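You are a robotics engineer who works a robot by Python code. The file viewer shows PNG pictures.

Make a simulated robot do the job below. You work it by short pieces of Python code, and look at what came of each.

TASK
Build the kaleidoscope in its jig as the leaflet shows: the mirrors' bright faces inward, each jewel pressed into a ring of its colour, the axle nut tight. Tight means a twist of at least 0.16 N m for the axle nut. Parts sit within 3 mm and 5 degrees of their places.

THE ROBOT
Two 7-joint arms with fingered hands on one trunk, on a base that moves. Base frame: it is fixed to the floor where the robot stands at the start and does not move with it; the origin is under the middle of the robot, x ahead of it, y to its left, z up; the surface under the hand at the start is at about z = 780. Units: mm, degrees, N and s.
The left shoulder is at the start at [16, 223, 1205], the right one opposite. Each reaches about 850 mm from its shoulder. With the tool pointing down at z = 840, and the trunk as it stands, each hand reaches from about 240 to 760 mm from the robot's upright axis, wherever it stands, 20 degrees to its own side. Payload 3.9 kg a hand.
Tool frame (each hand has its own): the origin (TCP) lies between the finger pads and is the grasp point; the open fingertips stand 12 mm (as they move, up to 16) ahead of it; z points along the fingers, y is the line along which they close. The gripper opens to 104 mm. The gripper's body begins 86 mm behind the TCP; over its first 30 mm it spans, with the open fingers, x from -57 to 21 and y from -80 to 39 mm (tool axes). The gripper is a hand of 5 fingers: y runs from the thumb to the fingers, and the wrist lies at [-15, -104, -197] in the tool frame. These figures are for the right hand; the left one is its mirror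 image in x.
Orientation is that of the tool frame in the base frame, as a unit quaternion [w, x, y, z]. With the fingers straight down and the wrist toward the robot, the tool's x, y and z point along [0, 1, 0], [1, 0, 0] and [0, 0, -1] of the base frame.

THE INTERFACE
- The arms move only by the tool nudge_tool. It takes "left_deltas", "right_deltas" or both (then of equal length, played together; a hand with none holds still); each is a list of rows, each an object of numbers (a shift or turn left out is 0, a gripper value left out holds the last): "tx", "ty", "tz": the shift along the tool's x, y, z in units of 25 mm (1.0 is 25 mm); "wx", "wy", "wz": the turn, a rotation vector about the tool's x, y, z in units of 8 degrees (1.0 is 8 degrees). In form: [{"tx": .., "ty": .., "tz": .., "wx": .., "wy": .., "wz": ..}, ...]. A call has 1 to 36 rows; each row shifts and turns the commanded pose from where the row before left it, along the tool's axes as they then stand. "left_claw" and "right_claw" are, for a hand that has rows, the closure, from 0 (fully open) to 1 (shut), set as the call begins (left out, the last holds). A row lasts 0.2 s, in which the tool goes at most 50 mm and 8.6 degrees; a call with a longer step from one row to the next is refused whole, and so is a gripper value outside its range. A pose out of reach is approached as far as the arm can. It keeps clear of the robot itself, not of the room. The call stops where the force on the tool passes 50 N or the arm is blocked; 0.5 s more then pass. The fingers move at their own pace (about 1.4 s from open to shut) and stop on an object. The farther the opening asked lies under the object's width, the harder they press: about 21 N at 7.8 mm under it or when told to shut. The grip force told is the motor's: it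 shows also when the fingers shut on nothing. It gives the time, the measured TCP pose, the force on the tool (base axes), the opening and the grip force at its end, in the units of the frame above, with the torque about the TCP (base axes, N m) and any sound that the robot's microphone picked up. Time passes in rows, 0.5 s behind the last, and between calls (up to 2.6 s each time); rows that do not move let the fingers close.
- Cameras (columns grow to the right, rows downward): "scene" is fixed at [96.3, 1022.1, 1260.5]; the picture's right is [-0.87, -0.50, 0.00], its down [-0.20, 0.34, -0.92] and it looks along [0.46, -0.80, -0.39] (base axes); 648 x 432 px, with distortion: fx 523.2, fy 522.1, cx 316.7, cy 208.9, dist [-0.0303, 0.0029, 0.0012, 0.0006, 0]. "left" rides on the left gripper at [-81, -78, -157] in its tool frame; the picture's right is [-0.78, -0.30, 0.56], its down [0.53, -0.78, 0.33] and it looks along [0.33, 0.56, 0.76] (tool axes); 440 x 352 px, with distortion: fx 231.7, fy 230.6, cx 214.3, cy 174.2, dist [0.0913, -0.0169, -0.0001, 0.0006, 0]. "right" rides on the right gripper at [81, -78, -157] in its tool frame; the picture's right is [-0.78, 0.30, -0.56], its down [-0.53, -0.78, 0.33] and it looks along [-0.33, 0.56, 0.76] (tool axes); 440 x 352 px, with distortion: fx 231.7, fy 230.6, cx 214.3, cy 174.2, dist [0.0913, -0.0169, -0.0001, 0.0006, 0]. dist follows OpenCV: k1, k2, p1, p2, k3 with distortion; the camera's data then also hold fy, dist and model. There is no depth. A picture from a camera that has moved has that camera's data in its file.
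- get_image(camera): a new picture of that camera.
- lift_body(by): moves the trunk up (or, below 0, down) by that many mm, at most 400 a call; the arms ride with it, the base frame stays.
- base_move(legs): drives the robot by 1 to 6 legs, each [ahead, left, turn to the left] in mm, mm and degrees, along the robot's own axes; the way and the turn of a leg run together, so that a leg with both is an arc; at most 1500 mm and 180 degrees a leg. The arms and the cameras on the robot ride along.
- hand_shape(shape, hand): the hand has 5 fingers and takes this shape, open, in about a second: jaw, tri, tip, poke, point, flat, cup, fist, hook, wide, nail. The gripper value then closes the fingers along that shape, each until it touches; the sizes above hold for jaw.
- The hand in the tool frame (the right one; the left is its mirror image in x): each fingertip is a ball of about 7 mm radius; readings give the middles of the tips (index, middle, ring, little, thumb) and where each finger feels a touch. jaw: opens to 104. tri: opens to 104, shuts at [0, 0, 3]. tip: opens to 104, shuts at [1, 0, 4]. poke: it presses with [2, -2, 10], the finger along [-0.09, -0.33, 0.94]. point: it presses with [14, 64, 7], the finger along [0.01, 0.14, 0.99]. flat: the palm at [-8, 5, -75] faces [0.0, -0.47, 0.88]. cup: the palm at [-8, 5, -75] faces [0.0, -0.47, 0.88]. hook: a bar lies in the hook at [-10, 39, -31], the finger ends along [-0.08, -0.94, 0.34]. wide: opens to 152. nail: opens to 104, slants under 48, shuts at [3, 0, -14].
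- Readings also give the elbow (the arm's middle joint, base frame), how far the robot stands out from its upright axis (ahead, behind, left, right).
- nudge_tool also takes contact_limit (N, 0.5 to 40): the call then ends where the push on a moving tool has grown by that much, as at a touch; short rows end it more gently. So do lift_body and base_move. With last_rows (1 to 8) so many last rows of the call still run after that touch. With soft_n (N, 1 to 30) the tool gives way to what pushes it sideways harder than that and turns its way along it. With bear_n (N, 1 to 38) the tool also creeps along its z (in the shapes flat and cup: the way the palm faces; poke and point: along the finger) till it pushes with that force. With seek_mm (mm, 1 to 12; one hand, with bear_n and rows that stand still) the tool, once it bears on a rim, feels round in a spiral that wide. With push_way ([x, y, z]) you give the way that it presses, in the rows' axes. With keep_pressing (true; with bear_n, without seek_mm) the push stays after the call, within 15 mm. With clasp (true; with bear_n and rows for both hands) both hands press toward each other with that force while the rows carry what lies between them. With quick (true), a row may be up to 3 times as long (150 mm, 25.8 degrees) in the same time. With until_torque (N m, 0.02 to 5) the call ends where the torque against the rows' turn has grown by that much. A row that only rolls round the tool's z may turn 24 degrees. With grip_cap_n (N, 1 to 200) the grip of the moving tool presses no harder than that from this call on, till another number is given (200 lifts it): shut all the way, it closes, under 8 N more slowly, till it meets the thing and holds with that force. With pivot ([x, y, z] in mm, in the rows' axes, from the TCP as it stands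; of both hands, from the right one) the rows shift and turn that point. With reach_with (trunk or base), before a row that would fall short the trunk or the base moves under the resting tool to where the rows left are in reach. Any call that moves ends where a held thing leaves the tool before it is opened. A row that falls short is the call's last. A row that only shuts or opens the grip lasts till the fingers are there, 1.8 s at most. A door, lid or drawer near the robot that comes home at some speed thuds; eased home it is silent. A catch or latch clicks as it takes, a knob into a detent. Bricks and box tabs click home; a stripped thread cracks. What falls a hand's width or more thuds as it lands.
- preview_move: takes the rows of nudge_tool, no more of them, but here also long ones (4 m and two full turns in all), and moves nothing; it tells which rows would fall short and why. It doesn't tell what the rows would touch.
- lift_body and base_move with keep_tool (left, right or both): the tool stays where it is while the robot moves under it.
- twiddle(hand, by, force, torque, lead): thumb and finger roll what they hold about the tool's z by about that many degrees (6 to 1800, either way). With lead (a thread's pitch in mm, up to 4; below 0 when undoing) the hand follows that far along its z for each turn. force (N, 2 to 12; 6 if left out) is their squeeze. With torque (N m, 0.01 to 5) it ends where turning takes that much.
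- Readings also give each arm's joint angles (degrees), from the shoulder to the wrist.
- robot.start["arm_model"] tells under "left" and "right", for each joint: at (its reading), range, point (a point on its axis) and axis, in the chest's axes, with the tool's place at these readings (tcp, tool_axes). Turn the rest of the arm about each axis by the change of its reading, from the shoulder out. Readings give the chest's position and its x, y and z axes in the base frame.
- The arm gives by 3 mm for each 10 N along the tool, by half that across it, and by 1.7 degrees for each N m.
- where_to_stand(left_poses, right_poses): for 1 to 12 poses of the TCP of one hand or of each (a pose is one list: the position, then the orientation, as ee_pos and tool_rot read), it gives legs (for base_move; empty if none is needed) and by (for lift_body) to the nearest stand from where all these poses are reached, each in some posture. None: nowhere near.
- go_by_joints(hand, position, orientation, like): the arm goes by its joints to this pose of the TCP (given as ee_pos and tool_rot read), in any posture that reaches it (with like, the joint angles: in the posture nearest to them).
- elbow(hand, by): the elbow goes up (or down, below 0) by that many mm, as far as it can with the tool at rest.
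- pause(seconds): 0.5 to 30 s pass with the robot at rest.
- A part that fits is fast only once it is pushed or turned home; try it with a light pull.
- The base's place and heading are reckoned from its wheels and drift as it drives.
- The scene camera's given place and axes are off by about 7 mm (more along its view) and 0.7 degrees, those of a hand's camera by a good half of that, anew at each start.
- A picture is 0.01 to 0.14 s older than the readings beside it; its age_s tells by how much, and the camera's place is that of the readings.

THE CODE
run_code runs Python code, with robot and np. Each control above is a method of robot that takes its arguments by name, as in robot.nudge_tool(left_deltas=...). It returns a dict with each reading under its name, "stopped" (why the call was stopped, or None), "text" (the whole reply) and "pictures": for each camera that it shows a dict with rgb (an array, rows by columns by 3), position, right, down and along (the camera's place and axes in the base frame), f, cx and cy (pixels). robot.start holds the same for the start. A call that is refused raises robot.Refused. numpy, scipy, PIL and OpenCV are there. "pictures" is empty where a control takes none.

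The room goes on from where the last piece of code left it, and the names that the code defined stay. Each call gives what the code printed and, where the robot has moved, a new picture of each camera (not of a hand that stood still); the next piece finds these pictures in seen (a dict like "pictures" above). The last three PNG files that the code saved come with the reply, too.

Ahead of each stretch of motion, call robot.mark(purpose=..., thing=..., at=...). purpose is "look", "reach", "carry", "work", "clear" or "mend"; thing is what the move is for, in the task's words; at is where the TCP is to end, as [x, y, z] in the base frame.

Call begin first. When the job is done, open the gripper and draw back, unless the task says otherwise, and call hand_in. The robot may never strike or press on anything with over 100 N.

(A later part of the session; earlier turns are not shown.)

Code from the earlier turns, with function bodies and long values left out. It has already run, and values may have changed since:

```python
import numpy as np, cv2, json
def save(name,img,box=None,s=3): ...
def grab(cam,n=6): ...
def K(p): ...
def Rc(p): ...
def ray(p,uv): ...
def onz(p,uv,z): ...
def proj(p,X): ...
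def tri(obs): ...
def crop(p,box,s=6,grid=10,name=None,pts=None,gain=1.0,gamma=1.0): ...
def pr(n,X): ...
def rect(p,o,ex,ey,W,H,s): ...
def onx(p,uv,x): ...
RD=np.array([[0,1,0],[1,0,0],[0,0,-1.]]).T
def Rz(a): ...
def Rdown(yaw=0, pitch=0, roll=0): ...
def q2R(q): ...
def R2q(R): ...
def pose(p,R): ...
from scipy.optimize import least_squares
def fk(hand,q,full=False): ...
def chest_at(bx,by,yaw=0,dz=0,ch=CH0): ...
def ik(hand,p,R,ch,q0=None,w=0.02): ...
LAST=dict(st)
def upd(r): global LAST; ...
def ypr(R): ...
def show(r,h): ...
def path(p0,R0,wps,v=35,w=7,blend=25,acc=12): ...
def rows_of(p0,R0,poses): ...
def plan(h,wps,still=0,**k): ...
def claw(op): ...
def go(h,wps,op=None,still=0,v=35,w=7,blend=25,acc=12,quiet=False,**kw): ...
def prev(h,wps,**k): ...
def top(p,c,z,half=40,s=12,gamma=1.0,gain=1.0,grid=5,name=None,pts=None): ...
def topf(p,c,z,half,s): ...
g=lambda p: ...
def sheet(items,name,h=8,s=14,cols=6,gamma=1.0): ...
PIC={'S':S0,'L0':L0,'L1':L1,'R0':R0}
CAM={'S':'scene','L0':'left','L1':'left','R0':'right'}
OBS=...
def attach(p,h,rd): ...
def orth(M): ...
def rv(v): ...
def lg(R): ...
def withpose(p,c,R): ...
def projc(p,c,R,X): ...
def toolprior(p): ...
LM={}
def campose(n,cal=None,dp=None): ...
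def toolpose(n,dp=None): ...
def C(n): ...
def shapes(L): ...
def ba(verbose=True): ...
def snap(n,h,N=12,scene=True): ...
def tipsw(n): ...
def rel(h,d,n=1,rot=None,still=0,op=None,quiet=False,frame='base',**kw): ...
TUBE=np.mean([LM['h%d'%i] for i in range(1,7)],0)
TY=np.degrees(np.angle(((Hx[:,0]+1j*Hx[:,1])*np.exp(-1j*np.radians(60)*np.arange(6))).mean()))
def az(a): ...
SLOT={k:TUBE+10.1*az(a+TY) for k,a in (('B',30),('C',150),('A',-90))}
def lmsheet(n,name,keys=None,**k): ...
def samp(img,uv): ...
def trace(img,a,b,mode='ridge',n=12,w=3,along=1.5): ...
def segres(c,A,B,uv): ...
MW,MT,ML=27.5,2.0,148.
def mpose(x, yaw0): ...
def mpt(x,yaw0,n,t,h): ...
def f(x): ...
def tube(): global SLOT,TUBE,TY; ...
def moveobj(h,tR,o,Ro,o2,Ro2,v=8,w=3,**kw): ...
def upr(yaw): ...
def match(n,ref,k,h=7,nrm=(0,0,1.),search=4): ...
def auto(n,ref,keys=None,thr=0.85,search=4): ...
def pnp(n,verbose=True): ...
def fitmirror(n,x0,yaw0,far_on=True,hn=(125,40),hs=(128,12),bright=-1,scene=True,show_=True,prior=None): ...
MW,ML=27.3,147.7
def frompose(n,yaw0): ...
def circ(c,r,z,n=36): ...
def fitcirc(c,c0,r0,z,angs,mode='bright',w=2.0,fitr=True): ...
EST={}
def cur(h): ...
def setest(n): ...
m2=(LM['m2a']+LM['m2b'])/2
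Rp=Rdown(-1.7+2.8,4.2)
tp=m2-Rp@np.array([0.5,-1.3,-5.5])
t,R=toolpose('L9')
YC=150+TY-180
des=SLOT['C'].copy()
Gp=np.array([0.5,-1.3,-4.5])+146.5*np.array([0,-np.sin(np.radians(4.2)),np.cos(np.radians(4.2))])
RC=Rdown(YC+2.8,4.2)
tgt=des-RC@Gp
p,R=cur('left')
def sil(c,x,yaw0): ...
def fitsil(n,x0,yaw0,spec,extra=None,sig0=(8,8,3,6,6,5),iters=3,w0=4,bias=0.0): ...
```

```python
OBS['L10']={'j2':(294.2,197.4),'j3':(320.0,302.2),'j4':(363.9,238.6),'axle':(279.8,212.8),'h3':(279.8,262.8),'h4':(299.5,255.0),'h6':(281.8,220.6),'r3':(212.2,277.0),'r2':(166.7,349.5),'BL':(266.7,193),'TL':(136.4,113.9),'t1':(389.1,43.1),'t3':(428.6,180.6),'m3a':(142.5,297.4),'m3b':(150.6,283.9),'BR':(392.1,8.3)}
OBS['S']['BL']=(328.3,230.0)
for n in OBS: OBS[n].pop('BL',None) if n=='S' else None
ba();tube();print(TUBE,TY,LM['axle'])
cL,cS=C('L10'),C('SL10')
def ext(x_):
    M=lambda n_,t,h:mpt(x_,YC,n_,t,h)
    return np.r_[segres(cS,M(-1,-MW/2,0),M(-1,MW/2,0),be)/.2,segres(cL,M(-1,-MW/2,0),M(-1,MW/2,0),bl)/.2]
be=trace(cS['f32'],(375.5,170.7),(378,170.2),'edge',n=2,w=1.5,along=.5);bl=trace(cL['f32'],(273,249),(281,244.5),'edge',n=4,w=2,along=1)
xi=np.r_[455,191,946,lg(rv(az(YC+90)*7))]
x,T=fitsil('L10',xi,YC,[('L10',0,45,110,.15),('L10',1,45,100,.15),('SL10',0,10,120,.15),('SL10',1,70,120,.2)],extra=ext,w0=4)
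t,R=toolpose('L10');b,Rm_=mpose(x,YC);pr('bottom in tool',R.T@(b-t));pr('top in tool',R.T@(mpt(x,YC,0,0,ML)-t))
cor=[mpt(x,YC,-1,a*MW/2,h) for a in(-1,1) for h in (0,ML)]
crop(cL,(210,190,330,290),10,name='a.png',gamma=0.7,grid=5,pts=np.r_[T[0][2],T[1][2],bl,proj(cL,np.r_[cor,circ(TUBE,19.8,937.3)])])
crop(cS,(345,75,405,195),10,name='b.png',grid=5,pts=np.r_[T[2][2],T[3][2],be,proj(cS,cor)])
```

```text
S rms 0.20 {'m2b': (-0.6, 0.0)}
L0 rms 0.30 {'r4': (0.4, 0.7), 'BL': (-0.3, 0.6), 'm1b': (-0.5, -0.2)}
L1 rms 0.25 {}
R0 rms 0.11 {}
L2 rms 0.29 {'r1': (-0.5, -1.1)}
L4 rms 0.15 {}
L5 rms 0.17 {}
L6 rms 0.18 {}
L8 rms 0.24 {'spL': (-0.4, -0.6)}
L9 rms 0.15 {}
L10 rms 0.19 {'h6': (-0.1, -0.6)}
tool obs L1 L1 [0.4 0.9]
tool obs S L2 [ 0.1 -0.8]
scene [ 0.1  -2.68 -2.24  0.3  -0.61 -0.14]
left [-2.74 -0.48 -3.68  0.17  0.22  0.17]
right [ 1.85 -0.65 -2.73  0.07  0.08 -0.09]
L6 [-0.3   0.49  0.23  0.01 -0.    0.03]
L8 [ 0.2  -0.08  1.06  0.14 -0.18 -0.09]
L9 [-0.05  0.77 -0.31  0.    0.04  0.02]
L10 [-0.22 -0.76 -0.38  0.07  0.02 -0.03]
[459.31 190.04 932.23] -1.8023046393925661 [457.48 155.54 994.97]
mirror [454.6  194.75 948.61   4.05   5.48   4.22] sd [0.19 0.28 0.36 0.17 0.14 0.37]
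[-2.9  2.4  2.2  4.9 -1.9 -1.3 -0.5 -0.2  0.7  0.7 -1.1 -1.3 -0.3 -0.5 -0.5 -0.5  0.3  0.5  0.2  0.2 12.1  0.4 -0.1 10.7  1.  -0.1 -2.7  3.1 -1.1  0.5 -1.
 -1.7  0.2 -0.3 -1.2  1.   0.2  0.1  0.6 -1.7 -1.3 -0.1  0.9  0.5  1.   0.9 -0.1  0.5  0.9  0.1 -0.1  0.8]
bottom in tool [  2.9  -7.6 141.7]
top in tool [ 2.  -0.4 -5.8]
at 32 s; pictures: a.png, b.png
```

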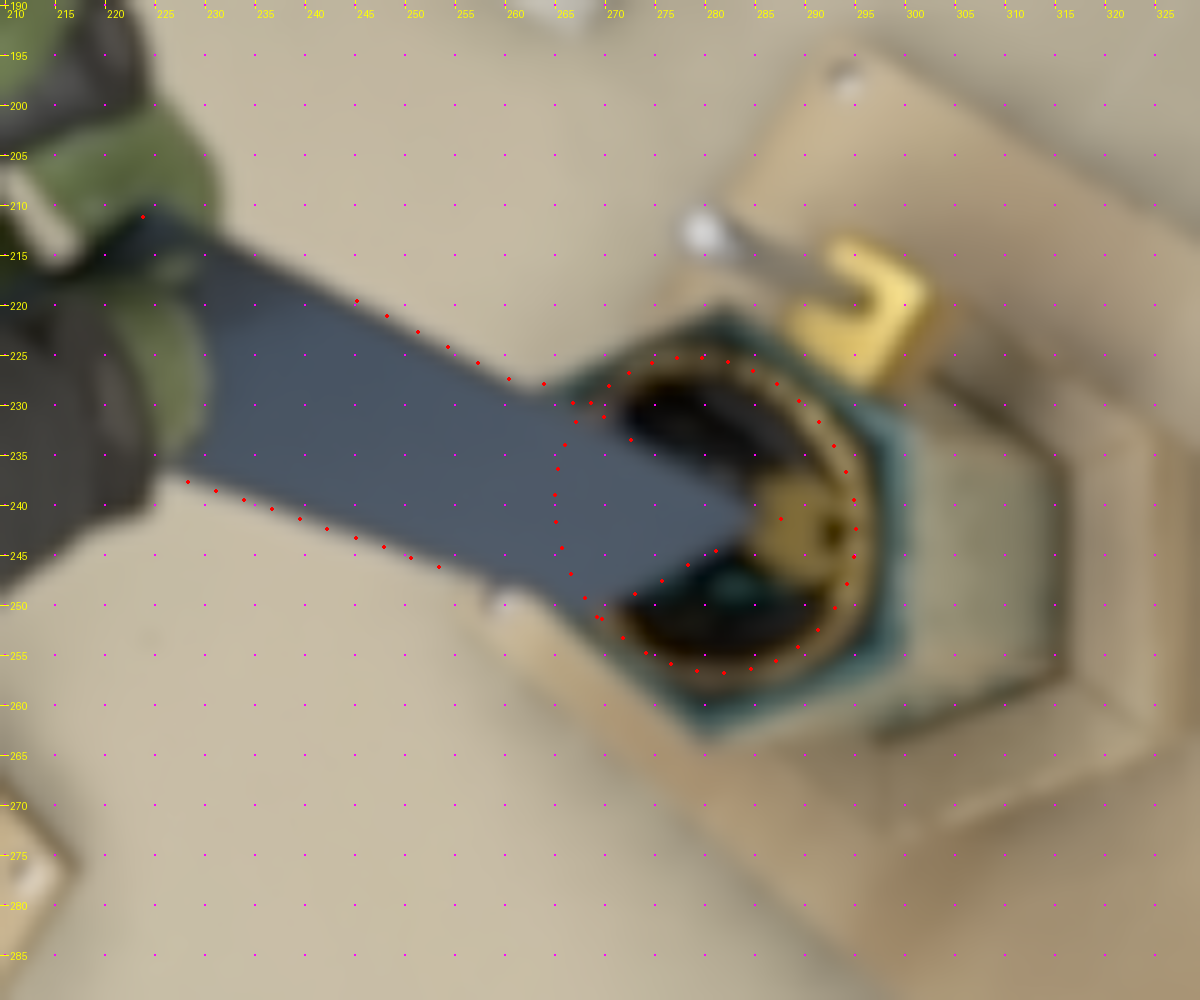

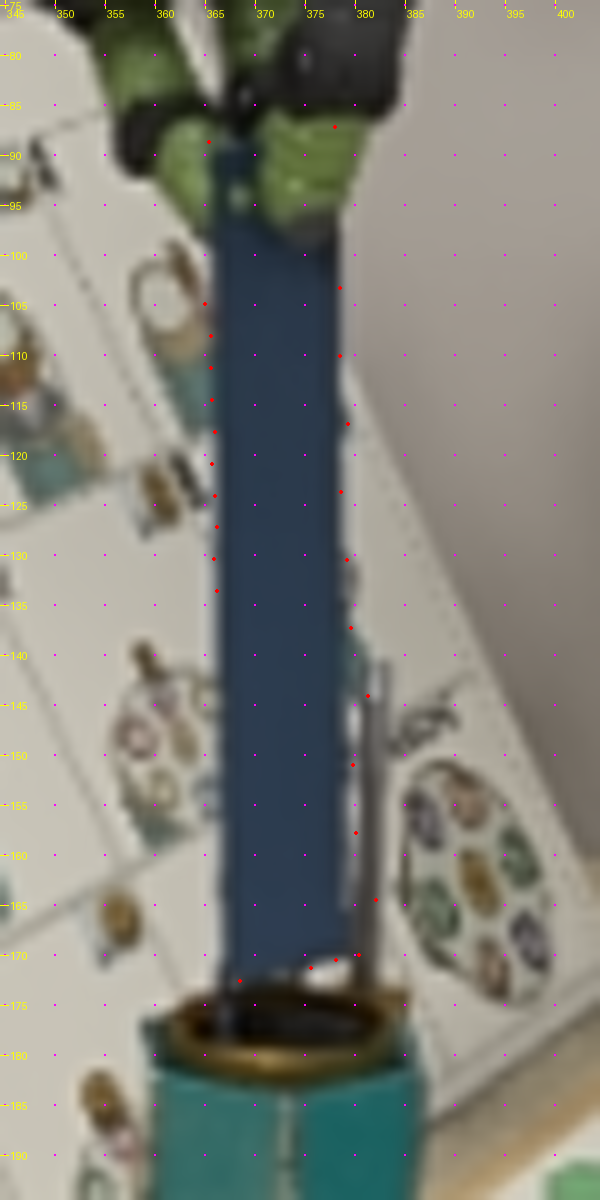

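```python
def trace2(img,a,b,inside,n=10,w=2.5,along=1.0,dark=True):
    """half-height crossing of a step edge; inside: a pixel inside the object"""
    a=np.array(a,float);b=np.array(b,float);d=(b-a)/np.linalg.norm(b-a);nn=np.array([-d[1],d[0]])
    if (np.array(inside)-a)@nn>0: nn=-nn
    s=np.arange(-w,w+.01,0.1);out=[]
    for t in np.linspace(0,1,n):
        c=a+t*(b-a);G=c+s[:,None,None]*nn+np.linspace(-along,along,5)[None,:,None]*d
        v=samp(img,G).mean(1)[:,0];g=np.gradient(v)*(1 if dark else -1);wt=np.clip(g-0.4*g.max(),0,None)
        out.append(c+(wt@s/max(wt.sum(),1e-9))*nn)
    return np.array(out)
def fitsil(n,x0,yaw0,spec,extra=None,sig0=(8,8,3,6,6,5),iters=3,w0=3,verbose=True):
    x=np.array(x0,float)
    for it in range(iters):
        T=[]
        for pn,side,h0,h1,sg in spec:
            c=C(pn);nt=sil(c,x,yaw0)[side]
            pts=trace2(c['f32'],proj(c,mpt(x,yaw0,*nt,h0)),proj(c,mpt(x,yaw0,*nt,h1)),proj(c,mpt(x,yaw0,0,0,(h0+h1)/2)),w=w0 if it==0 else 2)
            T.append((c,nt,pts,sg,side))
        def f(x_):
            r=[(segres(c,mpt(x_,yaw0,*nt,0),mpt(x_,yaw0,*nt,ML),pts))/sg for c,nt,pts,sg,side in T]
            if extra: r.append(extra(x_))
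            return np.concatenate(r+[(x_-x0)/np.array(sig0)])
        s=least_squares(f,x,loss='soft_l1');x=s.x
    print('mirror',x,'sd',np.sqrt(np.diag(np.linalg.inv(s.jac.T@s.jac))))
    if verbose: print(np.round(s.fun,1))
    return x,T
spec=[('L10',0,72,135,.15),('L10',1,35,100,.15),('SL10',0,6,45,.2),('SL10',0,105,125,.15),('SL10',1,10,75,.15)]
for MW in (27.3,28):
    x,T=fitsil('L10',xi,YC,spec,extra=ext)
    b,Rm_=mpose(x,YC);pr('bottom in tool',R.T@(b-t));pr('top in tool',R.T@(mpt(x,YC,0,0,ML)-t));print('yaw in tool',lg(R.T@Rm_@upr(0).T@RD))
cor=[mpt(x,YC,-1,a*MW/2,h) for a in(-1,1) for h in (0,ML)]
crop(cL,(210,190,330,290),10,name='a.png',gamma=0.7,grid=5,pts=np.r_[T[0][2],T[1][2],bl,proj(cL,cor)])
crop(cS,(345,75,405,195),10,name='b.png',grid=5,pts=np.r_[T[2][2],T[3][2],T[4][2],be,proj(cS,cor)])
print(fitcirc(cL,TUBE,19.8,937.3,range(-130,170,10) if 0 else list(range(-180,-20,10))+list(range(150,180,10)))[:3])
```

```text
mirror [455.87 195.93 947.89   4.66   4.86   3.97] sd [0.13 0.15 0.36 0.09 0.1  0.3 ]
[ 1.3 -0.7 -0.2 -0.2  0.3 -0.1 -0.  -0.4 -0.7  1.1  0.5  0.3  0.2  0.8  0.3 -0.   0.1  0.4 -0.3 -0.7 11.  -1.  -3.4 -1.2 -0.7 -0.6 -0.   0.6  0.4  0.2 -1.
 -0.9 -0.5 -0.3 -0.1  0.   0.2  0.3  0.3  0.4 -0.6 -1.5  0.1 -1.   0.3  0.1  0.9  0.4  0.9  0.6  0.1  1.6 -0.9 -1.2 -0.6 -0.6  0.1  0.6  0.6  0.2 -0.2  0.8]
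bottom in tool [  4.5  -7.1 142.4]
top in tool [ 1.4 -0.4 -5.1]
yaw in tool [ 2.58  1.24 -1.58]
mirror [455.46 195.53 948.09   4.34   5.29   2.97] sd [0.14 0.16 0.35 0.09 0.1  0.3 ]
[ 0.7 -1.6 -1.  -0.8 -0.1 -0.3 -0.1 -0.3 -0.3  1.7  0.2  0.   0.1  0.7  0.3  0.1  0.5  0.7  0.1 -0.2 10.2  9.1  0.4 -0.9 -2.1 -2.6 -1.8 -0.8 -1.3 -1.2 -1.4
 -1.2 -0.7 -0.4 -0.2  0.   0.2  0.4  0.5  0.7 -0.7 -1.4  0.4 -0.9  1.   1.   2.   1.8  2.6  2.4 -0.3  1.2 -0.8 -0.8 -0.   0.2  0.1  0.6  0.7  0.1 -0.1  0.6]
bottom in tool [  4.   -7.2 142.2]
top in tool [ 2.  -0.  -5.3]
yaw in tool [ 2.79  0.78 -0.56]
(array([459.62, 191.4 ]), np.float64(20.971759925466504), np.float64(0.5760500359395315))
at 32 s; pictures: a.png, b.png
```

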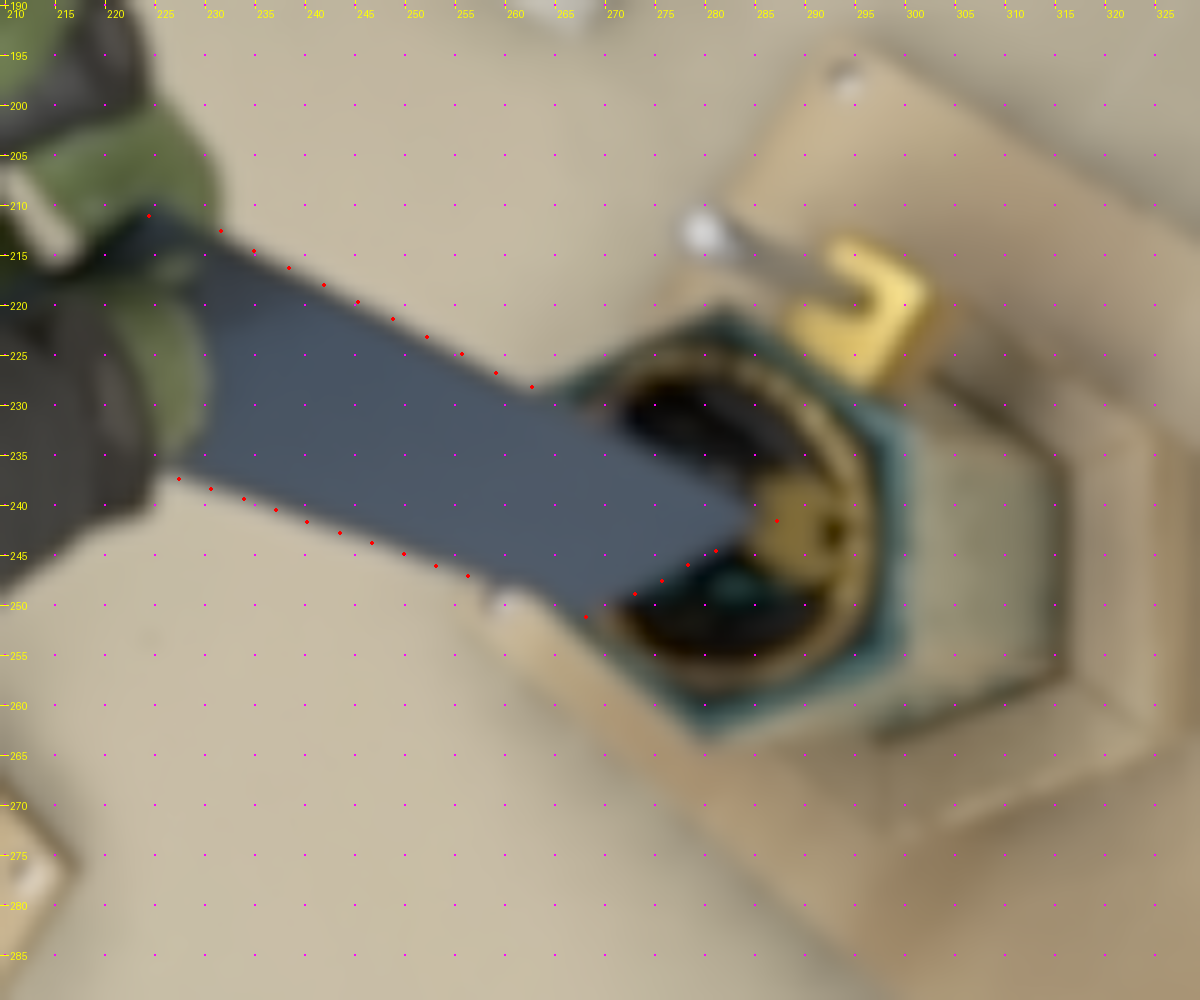

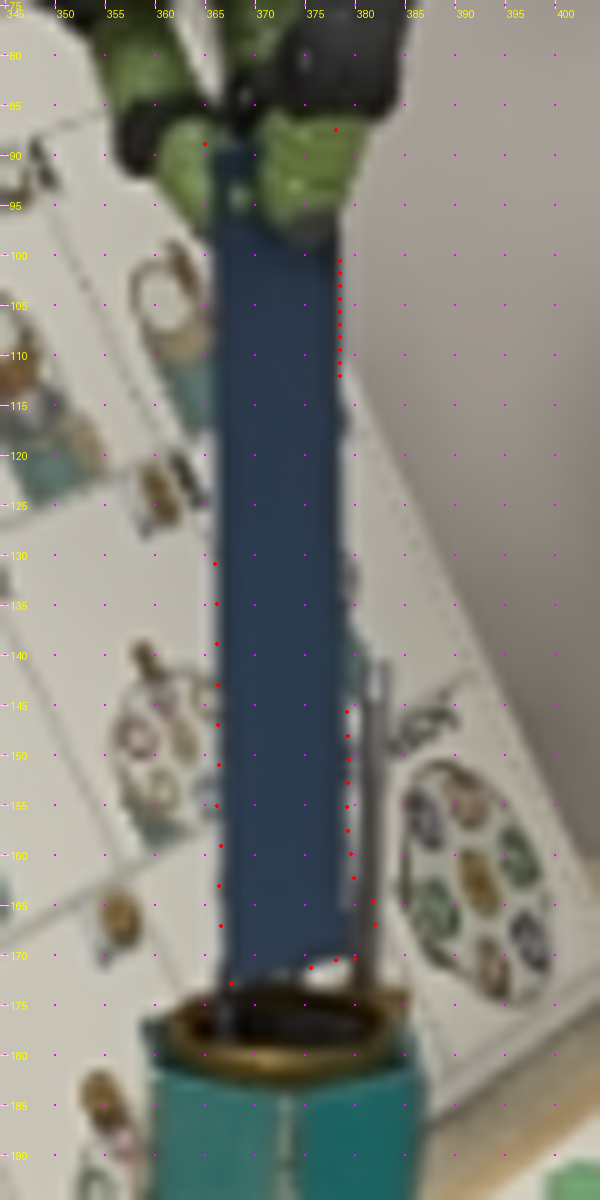

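```python
MW=27.5
spec=[('L10',0,76,130,.15),('L10',1,35,100,.15),('SL10',0,18,45,.25),('SL10',0,105,125,.15),('SL10',1,10,75,.15)]
x,T=fitsil('L10',xi,YC,spec,extra=ext,verbose=False);b,Rm_=mpose(x,YC)
GRIP=(R.T@(b-t),R.T@Rm_)
des=SLOT['C'].copy();des[2]=944.5
moveobj('left',toolpose('L10'),b,Rm_,des,upr(YC))
snap('L11','left',N=30)
auto('L11','L10',thr=.85);pnp('L11')
x0=frompose('L11',YC);print('from grip',x0)
spec=[('L11',0,76,130,.15),('L11',1,55,100,.15),('SL11',0,105,125,.15),('SL11',1,10,75,.15)]
x,T=fitsil('L11',x0,YC,spec,sig0=(3,3,.5,2,2,.4),w0=2.5)
for nm,xx in (('grip',x0),('fit',x)): print(nm,'n,t from the tube middle',(xx[:3]-TUBE)@az(150+TY),(xx[:3]-TUBE)@az(240+TY))
cL,cS=C('L11'),C('SL11');hexp=[LM['h%d'%i] for i in range(1,7)]
cor=[mpt(x,YC,-1,a*MW/2,h) for a in(-1,1) for h in (0,ML)]
crop(cL,(235,205,325,285),13,name='a.png',gamma=0.6,grid=5,pts=np.r_[T[0][2],T[1][2],proj(cL,np.r_[cor,hexp,circ(TUBE,19.8,937.3)])])
crop(cS,(350,135,395,195),18,name='b.png',grid=5,pts=np.r_[T[2][2],T[3][2],proj(cS,np.r_[cor,hexp,circ(TUBE,20.8,937.3)])],gamma=.7)
```

```text
mirror [455.79 195.84 947.92   4.57   4.96   3.62] sd [0.13 0.15 0.35 0.09 0.1  0.29]
t 33.1 stop None | left p [ 449.  193. 1088.] ypr [-33.   -2.7  -1.2] F [-0.1, -0.4, -0.3] M [-0.01, -0.02, 0.0] open 0.9 gf 15.8
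    left_touch: [[-8.3, 0.9, 3.0], [11.3, -0.9, 3.5], -, -, [0.5, -1.5, 2.4]]
    left joints allow a turn about the tool's z of: [180.0, -170.0]
L11 {'j2': 0.9, 'j3': 0.96, 'j4': 0.94, 'axle': 0.41, 'h3': 0.97, 'h4': 0.97, 'h6': 0.98, 'r3': 0.97, 'r2': 0.0, 'BL': 0.95, 'TL': 0.99, 't1': 0.99, 't3': 0.98, 'm3a': 0.88, 'm3b': 0.95, 'BR': 0.86}
L11 dp [ 0.8   0.19 -0.31  0.22  0.05  0.03] rms 0.35 {'j2': [-0.1, 0.5], 'm3a': [-0.9, 0.7], 'm3b': [0.9, -0.3], 'BR': [0.1, 0.7]}
from grip [449.96 194.8  945.02   0.09   0.08   0.02]
mirror [448.3  194.49 945.02  -0.15   0.55  -0.24] sd [0.24 0.22 0.5  0.12 0.15 0.31]
[ 1.9 -1.2 -0.4 -0.5 -0.5  0.  -0.2  0.1  0.1 -0.1 -0.4  0.1  0.2 -0.1 -0.4 -0.2  0.4  0.7  0.7  0.4 -1.  -1.1 -1.  -0.8 -0.1  0.8  0.8  0.3 -0.1  0.9  0.2
 -1.5 -1.6  0.1  2.   2.1  0.5 -0.3  0.8  0.1 -0.6 -0.1  0.  -0.1  0.2 -0.7]
grip n,t from the tube middle 10.455015077000427 0.8784210740148185
fit n,t from the tube middle 11.699513880790894 2.0136609673302575
at 33 s; pictures: scene, left, a.png, b.png
```

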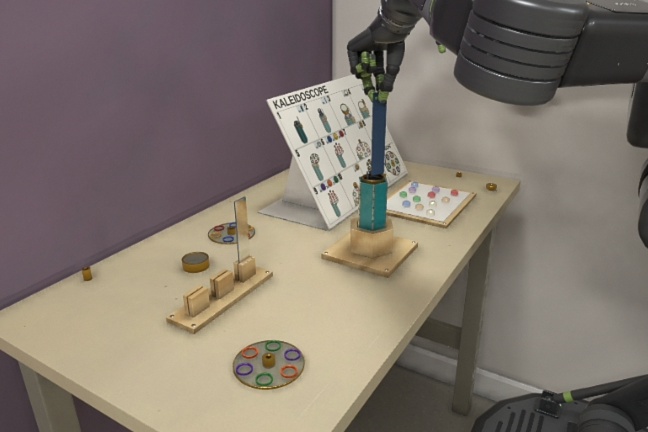

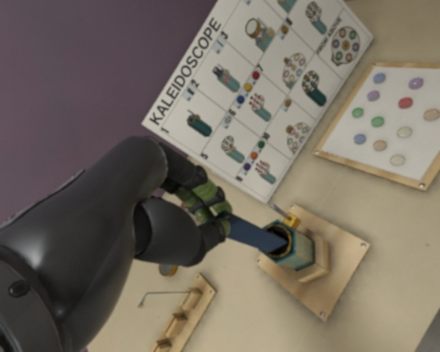

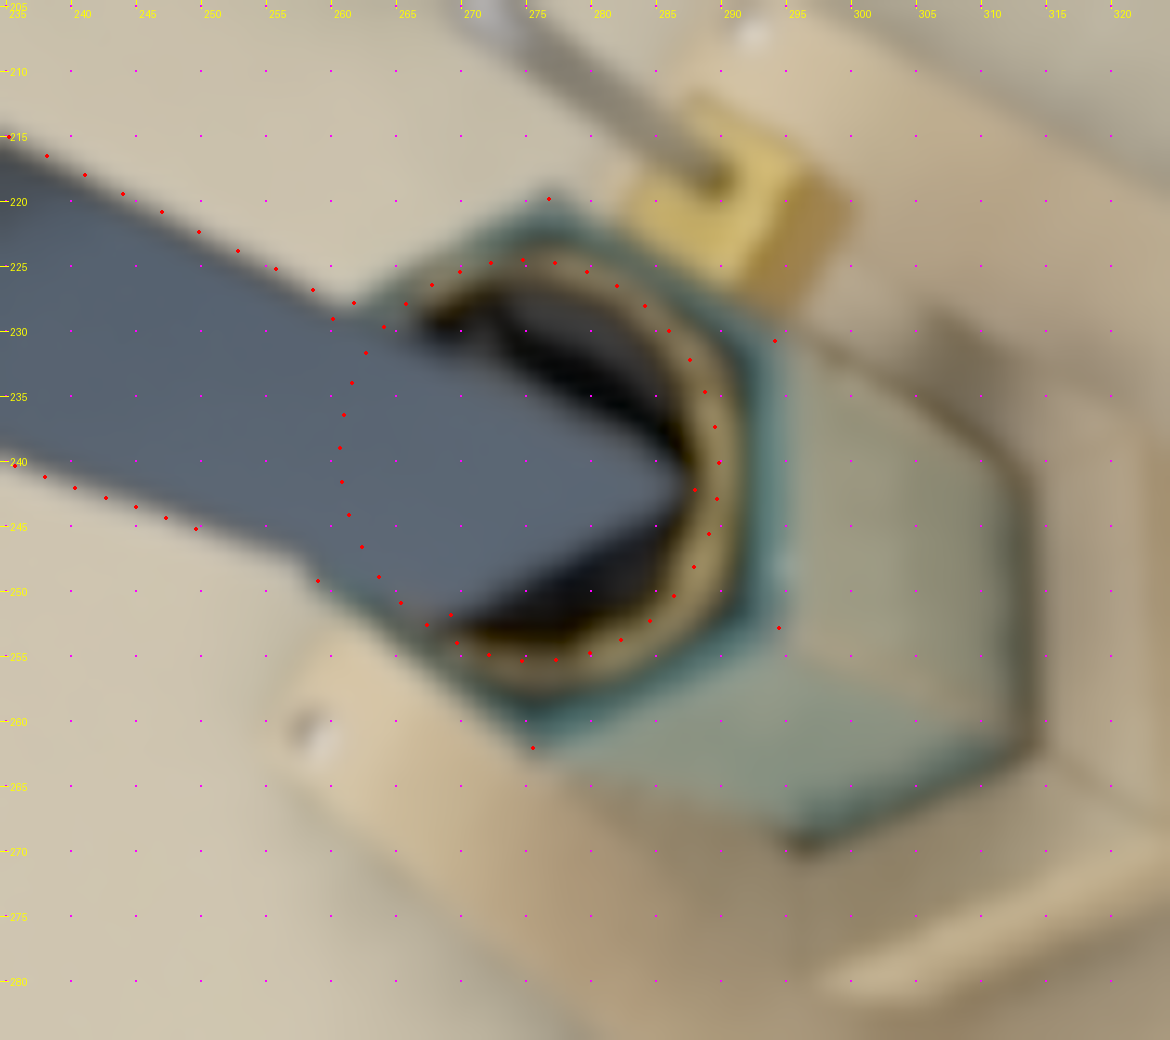

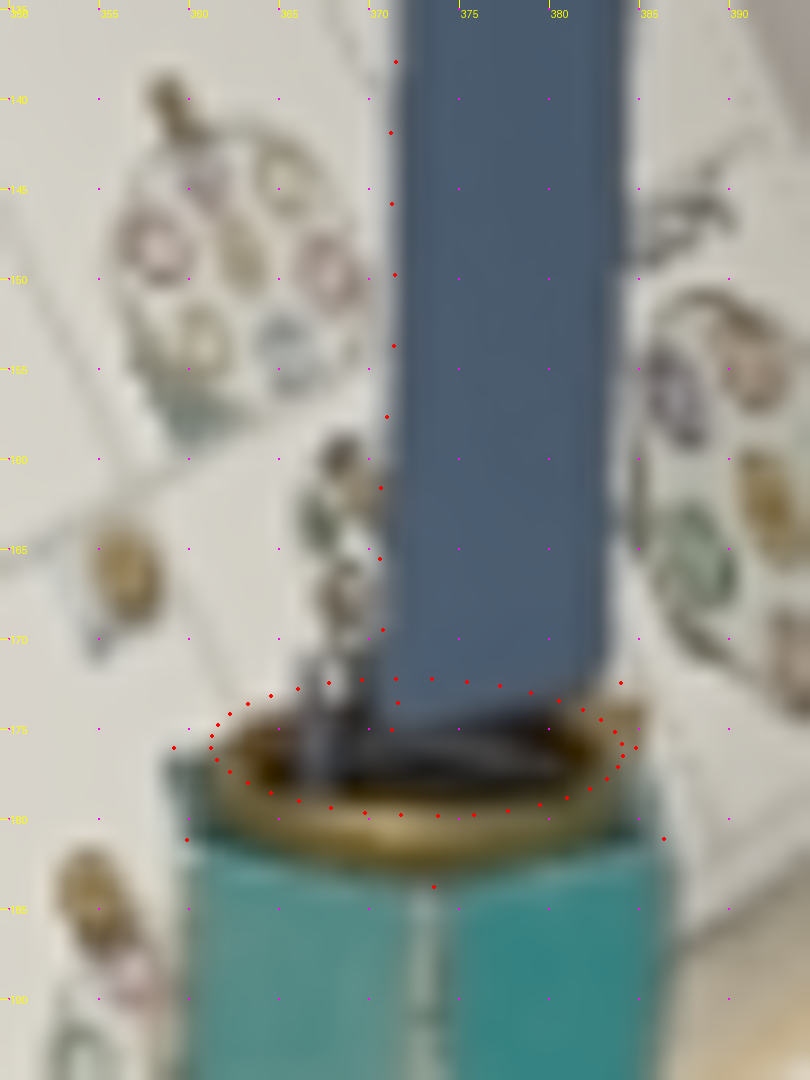

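```python
bl=trace2(cL['f32'],(273,250.5),(283,245),(272,243),n=5,w=2.2,dark=False)
nl=trace2(cL['f32'],(275,234.5),(283,238.7),(272,243),n=5,w=2.2,dark=False)
be=np.array([(374,174.6),(378,173.8)])
be=trace2(cS['f32'][...,::-1].copy(),(373,174.7),(379,173.6),(376,170),n=4,w=1.5,dark=False);print(be)
def ext(x_):
    M=lambda n_,t,h:mpt(x_,YC,n_,t,h)
    return np.r_[segres(cS,M(-1,-MW/2,0),M(-1,MW/2,0),be)/.3,segres(cL,M(-1,-MW/2,0),M(-1,MW/2,0),bl)/.2,segres(cL,M(1,-MW/2,0),M(1,-MW/2,ML),nl)/.3]
spec=[('L11',0,76,125,.15),('L11',1,55,100,.15),('SL11',0,105,125,.2),('SL11',1,30,75,.2),('SL11',0,6,35,.2)]
x,T=fitsil('L11',x0,YC,spec,extra=ext,sig0=(3,3,1,2,2,.5),w0=2.2)
for nm,xx in (('grip',x0),('fit',x)): print(nm,'n,t from the tube middle',(xx[:3]-TUBE)@az(150+TY),(xx[:3]-TUBE)@az(240+TY),ext(xx))
print([np.round(t_[2][[0,-1]],1).tolist() for t_ in T])
print(fitcirc(cL,TUBE,19.8,937.3,list(range(-250,-20,10)),w=1.5)[:3])
print(fitcirc(C('L1'),TUBE,19.8,937.3,list(range(0,360,10)),w=1.5)[:3],TUBE)
# the collar's sides in the scene picture
for v in (178.5,179.5):
    print(v,np.round(cS['f32'][int(v),358:388,0]).astype(int))
print(proj(cS,[TUBE+[0,0,3]]))
```

```text
[[373.03 174.85]
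 [375.   174.32]
 [377.   173.95]
 [379.02 173.72]]
mirror [448.48 194.43 944.47  -0.19   0.46   0.09] sd [0.18 0.18 0.35 0.11 0.12 0.26]
[ 2.1 -1.5 -1.  -0.6 -0.9 -0.4 -0.2 -0.4  0.   0.  -0.5  0.1  0.3  0.  -0.2  0.   0.7  1.   1.1  0.9 -0.6 -0.6 -0.6 -0.5 -0.1  0.6  0.8  0.4  0.   0.4  0.7
  0.6  1.7  2.   0.7  0.5  0.2  0.2  0.5  0.2 -1.8 -2.2 -3.1 -1.6  0.6  0.6 -2.6 -4.  -3.8 -2.1  0.4  0.8  0.6 -0.  -1.2 -0.7 -1.  -0.4 -0.7  1.6  1.1  0.7
  1.1  1.  -0.5 -0.1 -0.5 -0.1  0.2  0.1]
grip n,t from the tube middle 10.455015077000427 0.8784210740148185 [-1.44 -0.97 -1.09 -1.65 -5.46 -4.91 -5.23 -4.61 -4.82  1.8   1.35  1.03  1.46  1.44]
fit n,t from the tube middle 11.513490275342827 1.974558952560418 [ 0.38  0.79  0.6  -0.01 -1.21 -0.69 -1.04 -0.45 -0.69  1.61  1.1   0.71  1.08  0.99]
[[[261.9, 227.8], [238.3, 216.6]], [[249.8, 245.3], [229.0, 238.1]], [[385.5, 115.6], [386.1, 104.1]], [[371.1, 159.1], [371.5, 134.3]], [[383.6, 169.5], [384.0, 154.2]]]
(array([459.57, 190.67]), np.float64(20.52419892195663), np.float64(0.4574016027853968))
(array([459.1 , 189.93]), np.float64(19.680770415984515), np.float64(0.02683009324346469)) [459.31 190.04 932.23]
178.5 [186  99  63  52  76  73  44  28  33  44  29  14  18  21  20  20  20  18  16  15  15  17  20  29  46  60  67  92 129 174]
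179.5 [194 132  73  52  61  69  68  62  65  69  63  52  51  52  48  41  36  33  32  32  35  39  40  44  57  56  55  76 102 172]
[[372.62 177.01]]
at 33 s; pictures: none, as the robot has not moved
```

```python
robot.mark(purpose='carry',thing='mirror',at=[451,194,955])
d=-1.45*az(150+TY)-2.1*az(240+TY)
p,R=cur('left')
ps=[(p+d+[0,0,-1],R)]+[(p+d+[0,0,-1-2.5*i],R) for i in range(1,10)]
r=upd(robot.nudge_tool(left_deltas=rows_of(p,R,ps),contact_limit=1.5));show(r,'left')
print(LAST['left_fingertips'])
snap('L12','left',N=20)
crop(C('L12'),(215,200,325,290),9,name='b.png',gamma=0.6,grid=5)
crop(C('SL12'),(345,80,400,195),9,name='c.png',grid=5)
```

```text
t 35.2 stop stopped in row 8 (left hand): the force on the tool changed by as much as was asked; the commanded pose now lies on the row's line, as far along as the tool got | left p [ 454.3  195.  1073.9] ypr [-32.8  -2.7  -1.3] F [-0.1, -1.4, 1.3] M [-0.03, 0.0, 0.0] open 0.9 gf 15.3
    left_touch: [[-8.1, 1.2, 3.4], [10.2, 1.0, 3.2], -, -, [1.2, -2.2, 2.8]]
    left joints allow a turn about the tool's z of: [180.0, -150.0]
    stopped in row 8 (left hand): the force on the tool changed by as much as was asked; the commanded pose now lies on the row's line, as far along as the tool got
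[[-8.6, 5.1, 3.0], [10.2, 5.3, 2.9], [25.3, -3.4, -66.3], [36.7, -5.3, -70.9], [0.2, -7.1, 1.8]]
at 35 s; pictures: scene, left, b.png, c.png
```

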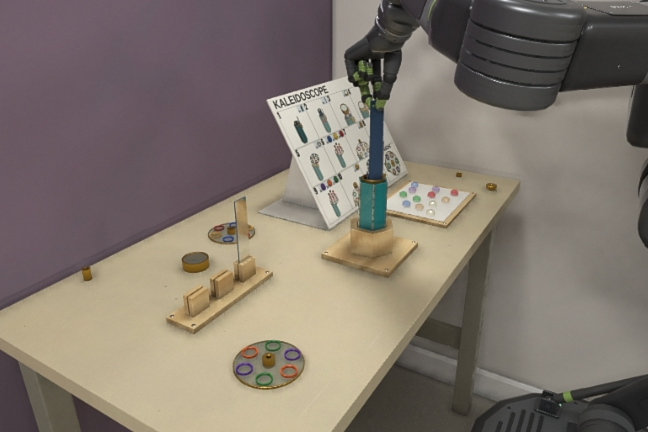

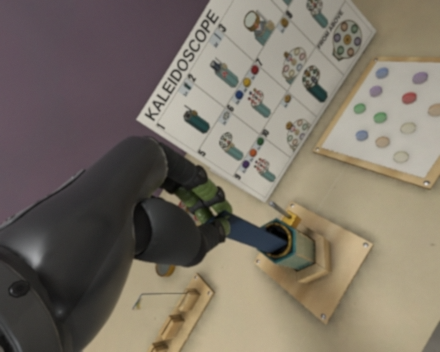

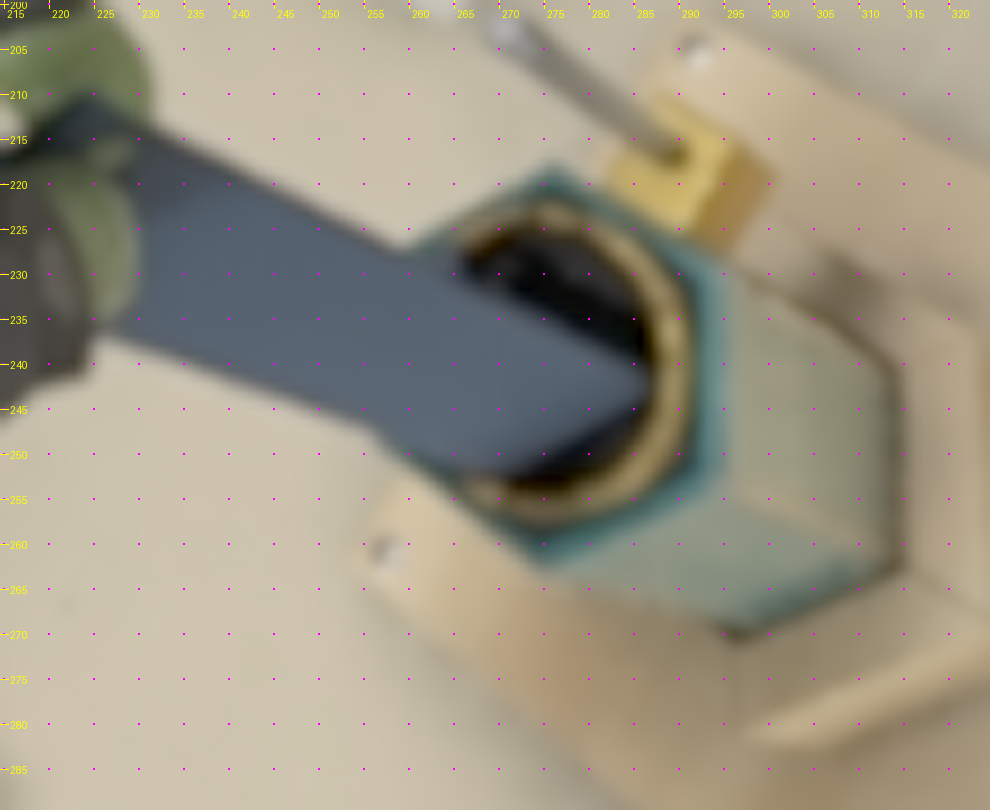

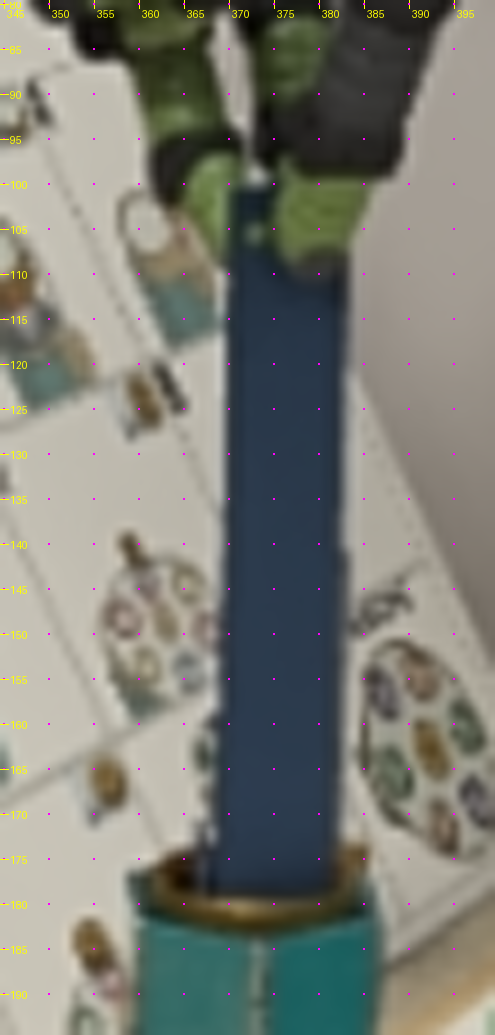

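```python
PIC['L12']=attach(grab('left',30),'left',LAST);PIC['SL12']=grab('scene',30)
OBS['L11'].pop('m3a',None);OBS['L11'].pop('m3b',None);OBS['L11']['j1']=(258.6,260.8)
pnp('L11')
auto('L12','L11',thr=.85);pnp('L12')
print(toolpose('L11')[0],toolpose('L12')[0],ypr(toolpose('L11')[1]),ypr(toolpose('L12')[1]))
t,R=toolpose('L11');b,Rm_=mpose(x,YC);GRIP=(R.T@(b-t),R.T@Rm_)
x0=frompose('L12',YC);cL,cS=C('L12'),C('SL12')
bl=trace2(cL['f32'],(274,250.5),(283,245.5),(272,243),n=5,w=2.2,dark=False)
nl=trace2(cL['f32'],(272,233),(283,238.7),(272,243),n=5,w=2.2,dark=False)
def ext(x_):
    M=lambda n_,t,h:mpt(x_,YC,n_,t,h)
    return np.r_[segres(cL,M(-1,-MW/2,0),M(-1,MW/2,0),bl)/.2,segres(cL,M(1,-MW/2,0),M(1,-MW/2,ML),nl)/.3]
spec=[('L12',0,80,125,.15),('L12',1,55,100,.15),('SL12',0,105,125,.2),('SL12',1,50,110,.2),('SL12',0,20,50,.2)]
x2,T=fitsil('L12',x0,YC,spec,extra=ext,sig0=(3,3,.7,2,2,.5),w0=2.2)
for nm,xx in (('grip',x0),('fit',x2)): print(nm,xx,'n,t from the tube middle',(xx[:3]-TUBE)@az(150+TY),(xx[:3]-TUBE)@az(240+TY),ext(xx))
cor=[mpt(x2,YC,-1,a*MW/2,h) for a in(-1,1) for h in (0,ML)]
crop(cL,(250,210,305,270),18,name='a.png',gamma=0.45,grid=5,pts=np.r_[bl,nl,proj(cL,np.r_[cor,hexp,circ(TUBE,19.8,937.3)])])
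def tubemap(n,z,name,gain=4):
    c=dict(C(n));c['f32']=np.clip(c['f32']*gain,0,255)
    pts=[TUBE+r_*az(a+TY)+t_*az(a+TY+90) for a in(30,150,-90) for r_ in(9.1,11.1) for t_ in (-13.7,-9,-4.5,0,4.5,9,13.7)]
    top(c,TUBE,z,24,20,name=name,grid=2,pts=pts)
tubemap('L1',931.5,'b.png')
```

```text
L11 dp [ 0.9   0.22 -0.43  0.21  0.08  0.03] rms 0.23 {'BR': [0.1, 0.6]}
L12 {'j2': 0.97, 'j3': 0.99, 'j4': 0.99, 'h3': 1.0, 'h4': 0.99, 'h6': 1.0, 'r3': 0.98, 'BL': 0.97, 'TL': 1.0, 't1': 0.99, 't3': 0.99, 'BR': 0.98, 'j1': 0.97}
L12 dp [ 0.96 -0.69 -0.19  0.15  0.04  0.  ] rms 0.25 {'TL': [0.5, -0.1], 'BR': [-0.0, 0.6]}
[ 449.78  192.9  1087.5 ] [ 453.87  194.05 1073.81] [-32.9  -2.5  -1.1] [-32.9  -2.5  -1.2]
mirror [450.75 195.57 932.74  -0.16   1.24  -0.53] sd [0.18 0.2  0.87 0.12 0.13 0.28]
[ 3.7 -0.2 -0.  -0.3 -0.3  0.1 -0.1 -0.3  0.  -0.3 -0.4  0.1  0.1 -0.1 -0.3  0.4  0.6  0.8  0.4 -0.  -2.3 -2.5 -1.6 -0.9 -0.4 -0.2  0.1  0.2  0.1  0.1 -2.
 -2.5 -1.1  0.2  1.1  1.1  1.2  1.1  1.1  1.1  0.2  0.5  0.2 -0.3  0.3  0.4  0.3  0.4  0.7  1.4 -0.4  0.   0.1  0.8  2.  -0.9 -0.6 -1.1 -1.2 -1.  -0.6  0.1
  2.8  0.1  0.4 -1.3]
grip [452.49 195.4  930.79  -0.26   0.49   0.14] n,t from the tube middle 8.615847104327408 -0.9693190140391666 [-3.72 -3.36 -3.41 -2.83 -1.75 -1.62 -1.42 -1.96 -2.07 -1.96]
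fit [450.75 195.57 932.74  -0.16   1.24  -0.53] n,t from the tube middle 10.18948787820625 -0.191062861763659 [-0.44  0.05  0.13  0.83  2.04 -0.86 -0.61 -1.1  -1.16 -0.99]
at 35 s; pictures: a.png, b.png
```

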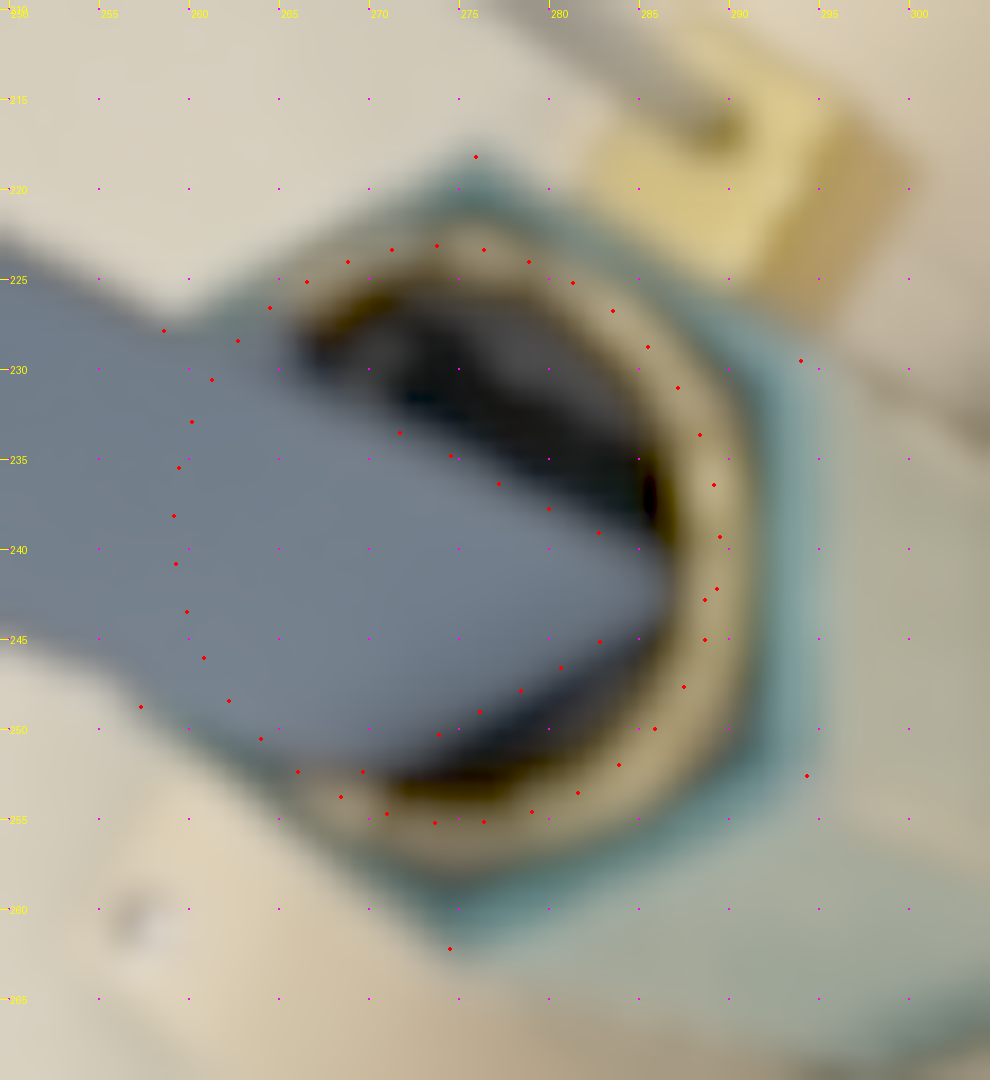

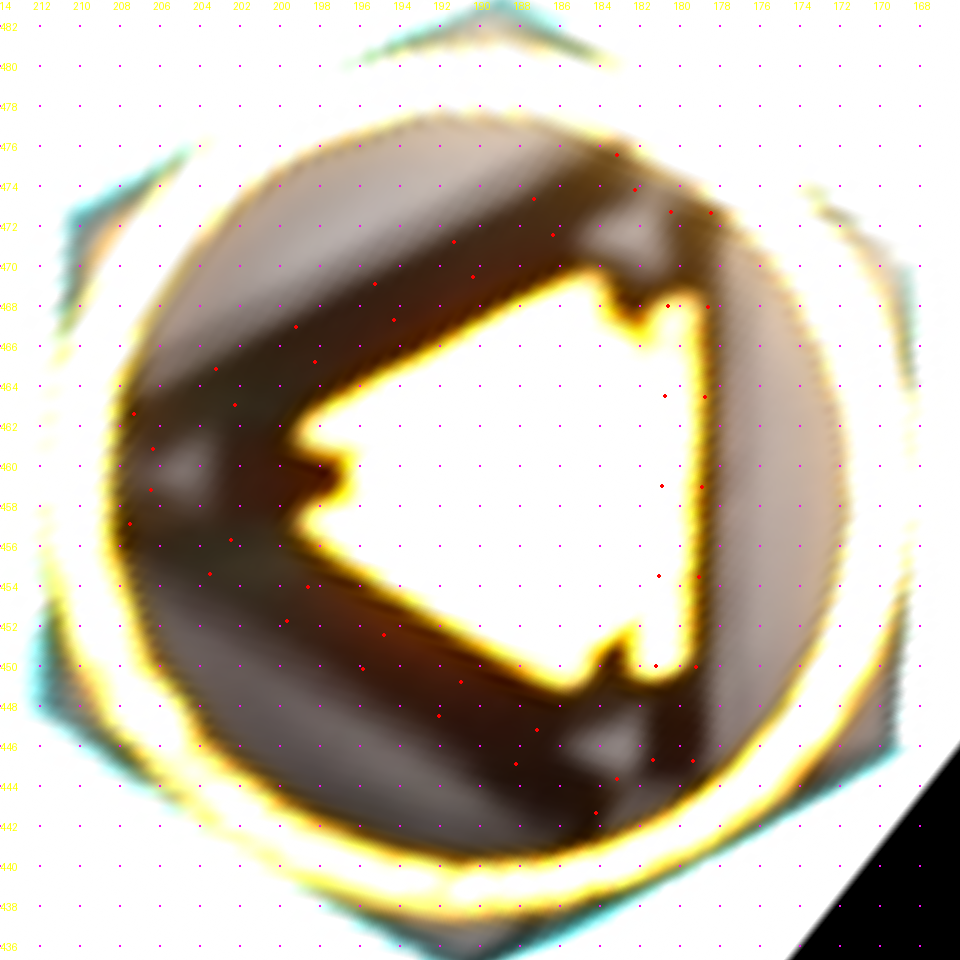

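```python
robot.mark(purpose='mend',thing='mirror',at=[452.5,194.5,1076])
d=1.3*az(150+TY)+0.7*az(240+TY)
r=rel('left',d+[0,0,2.5],n=2)
def meas2(n,ref,x_prev,nprev):
    auto(n,ref,thr=.85);pnp(n)
    cL,cS=C(n),C('S'+n);x0=frompose(n,YC)
    bl=trace2(cL['f32'],(274,250.2),(282,245.7),(272,243),n=5,w=2.2,dark=False)
    nl=trace2(cL['f32'],(272,233),(283,238.7),(272,243),n=5,w=2.2,dark=False)
    def ext(x_):
        M=lambda n_,t,h:mpt(x_,YC,n_,t,h)
        return np.r_[segres(cL,M(-1,-MW/2,0),M(-1,MW/2,0),bl)/.3,segres(cL,M(1,-MW/2,0),M(1,-MW/2,ML),nl)/.3]
    spec=[(n,0,84,125,.15),(n,1,55,100,.15),('S'+n,0,105,125,.2),('S'+n,1,50,110,.2),('S'+n,0,20,50,.2)]
    x2,T=fitsil(n,x0,YC,spec,extra=ext,sig0=(3,3,.5,2,2,.5),w0=2.2)
    for nm,xx in (('grip',x0),('fit',x2)): print(nm,xx,'n,t from the tube middle',(xx[:3]-TUBE)@az(150+TY),(xx[:3]-TUBE)@az(240+TY))
    print('tool',toolpose(n)[0],ypr(toolpose(n)[1]));return x2
snap('L13','left',N=30)
x3=meas2('L13','L12',x2,'L12')
crop(C('L13'),(250,210,305,270),14,name='a.png',gamma=0.45,grid=5)
```

```text
t 36.0 stop None | left p [ 452.4  193.9 1076.7] ypr [-32.8  -2.7  -1.3] F [0.2, -0.1, -0.3] M [0.0, 0.02, 0.04] open 0.9 gf 15.0
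    left_touch: [[-7.9, 0.7, 3.0], [9.9, 0.2, 2.7], -, -, [1.6, -1.3, 1.5]]
    left joints allow a turn about the tool's z of: [180.0, -150.0]
L13 {'j2': 0.98, 'j3': 0.95, 'j4': 0.99, 'h3': 1.0, 'h4': 0.97, 'h6': 1.0, 'r3': 0.99, 'BL': 0.99, 'TL': 1.0, 't1': 1.0, 't3': 0.99, 'BR': 1.0, 'j1': 0.96}
L13 dp [ 0.38  0.27  0.24  0.12  0.06 -0.06] rms 0.25 {'t1': [0.0, -0.5], 'BR': [0.1, 0.6]}
mirror [450.18 196.89 933.83   0.07   0.86  -0.28] sd [0.16 0.18 0.47 0.1  0.12 0.26]
[ 0.7 -1.3 -0.5 -0.6 -0.4 -0.2 -0.2  0.1  0.3  0.   0.3  0.6  0.7  0.4 -0.1 -0.3  0.1  0.5  0.3  0.3 -0.7 -0.5 -0.5 -0.8 -0.9 -0.9 -0.7 -0.3  0.1  0.4  0.3
  0.3  0.5  0.5  0.2  0.3  1.2  2.6  2.8  2.8  0.   0.2 -0.5 -0.9 -0.   0.  -0.2 -0.3  0.3  1.3 -0.8 -0.2  0.2  0.7  1.  -1.2 -1.5 -1.4 -0.8  0.1 -0.2  0.3
  0.2  0.2  0.2 -0.8]
grip [450.81 196.12 933.72  -0.28   0.51   0.13] n,t from the tube middle 10.42806348384429 -0.6930631684366874
fit [450.18 196.89 933.83   0.07   0.86  -0.28] n,t from the tube middle 11.362638005773677 -1.0134638438363603
tool [ 452.23  194.8  1076.74] [-32.9  -2.5  -1.2]
at 36 s; pictures: scene, left, a.png
```

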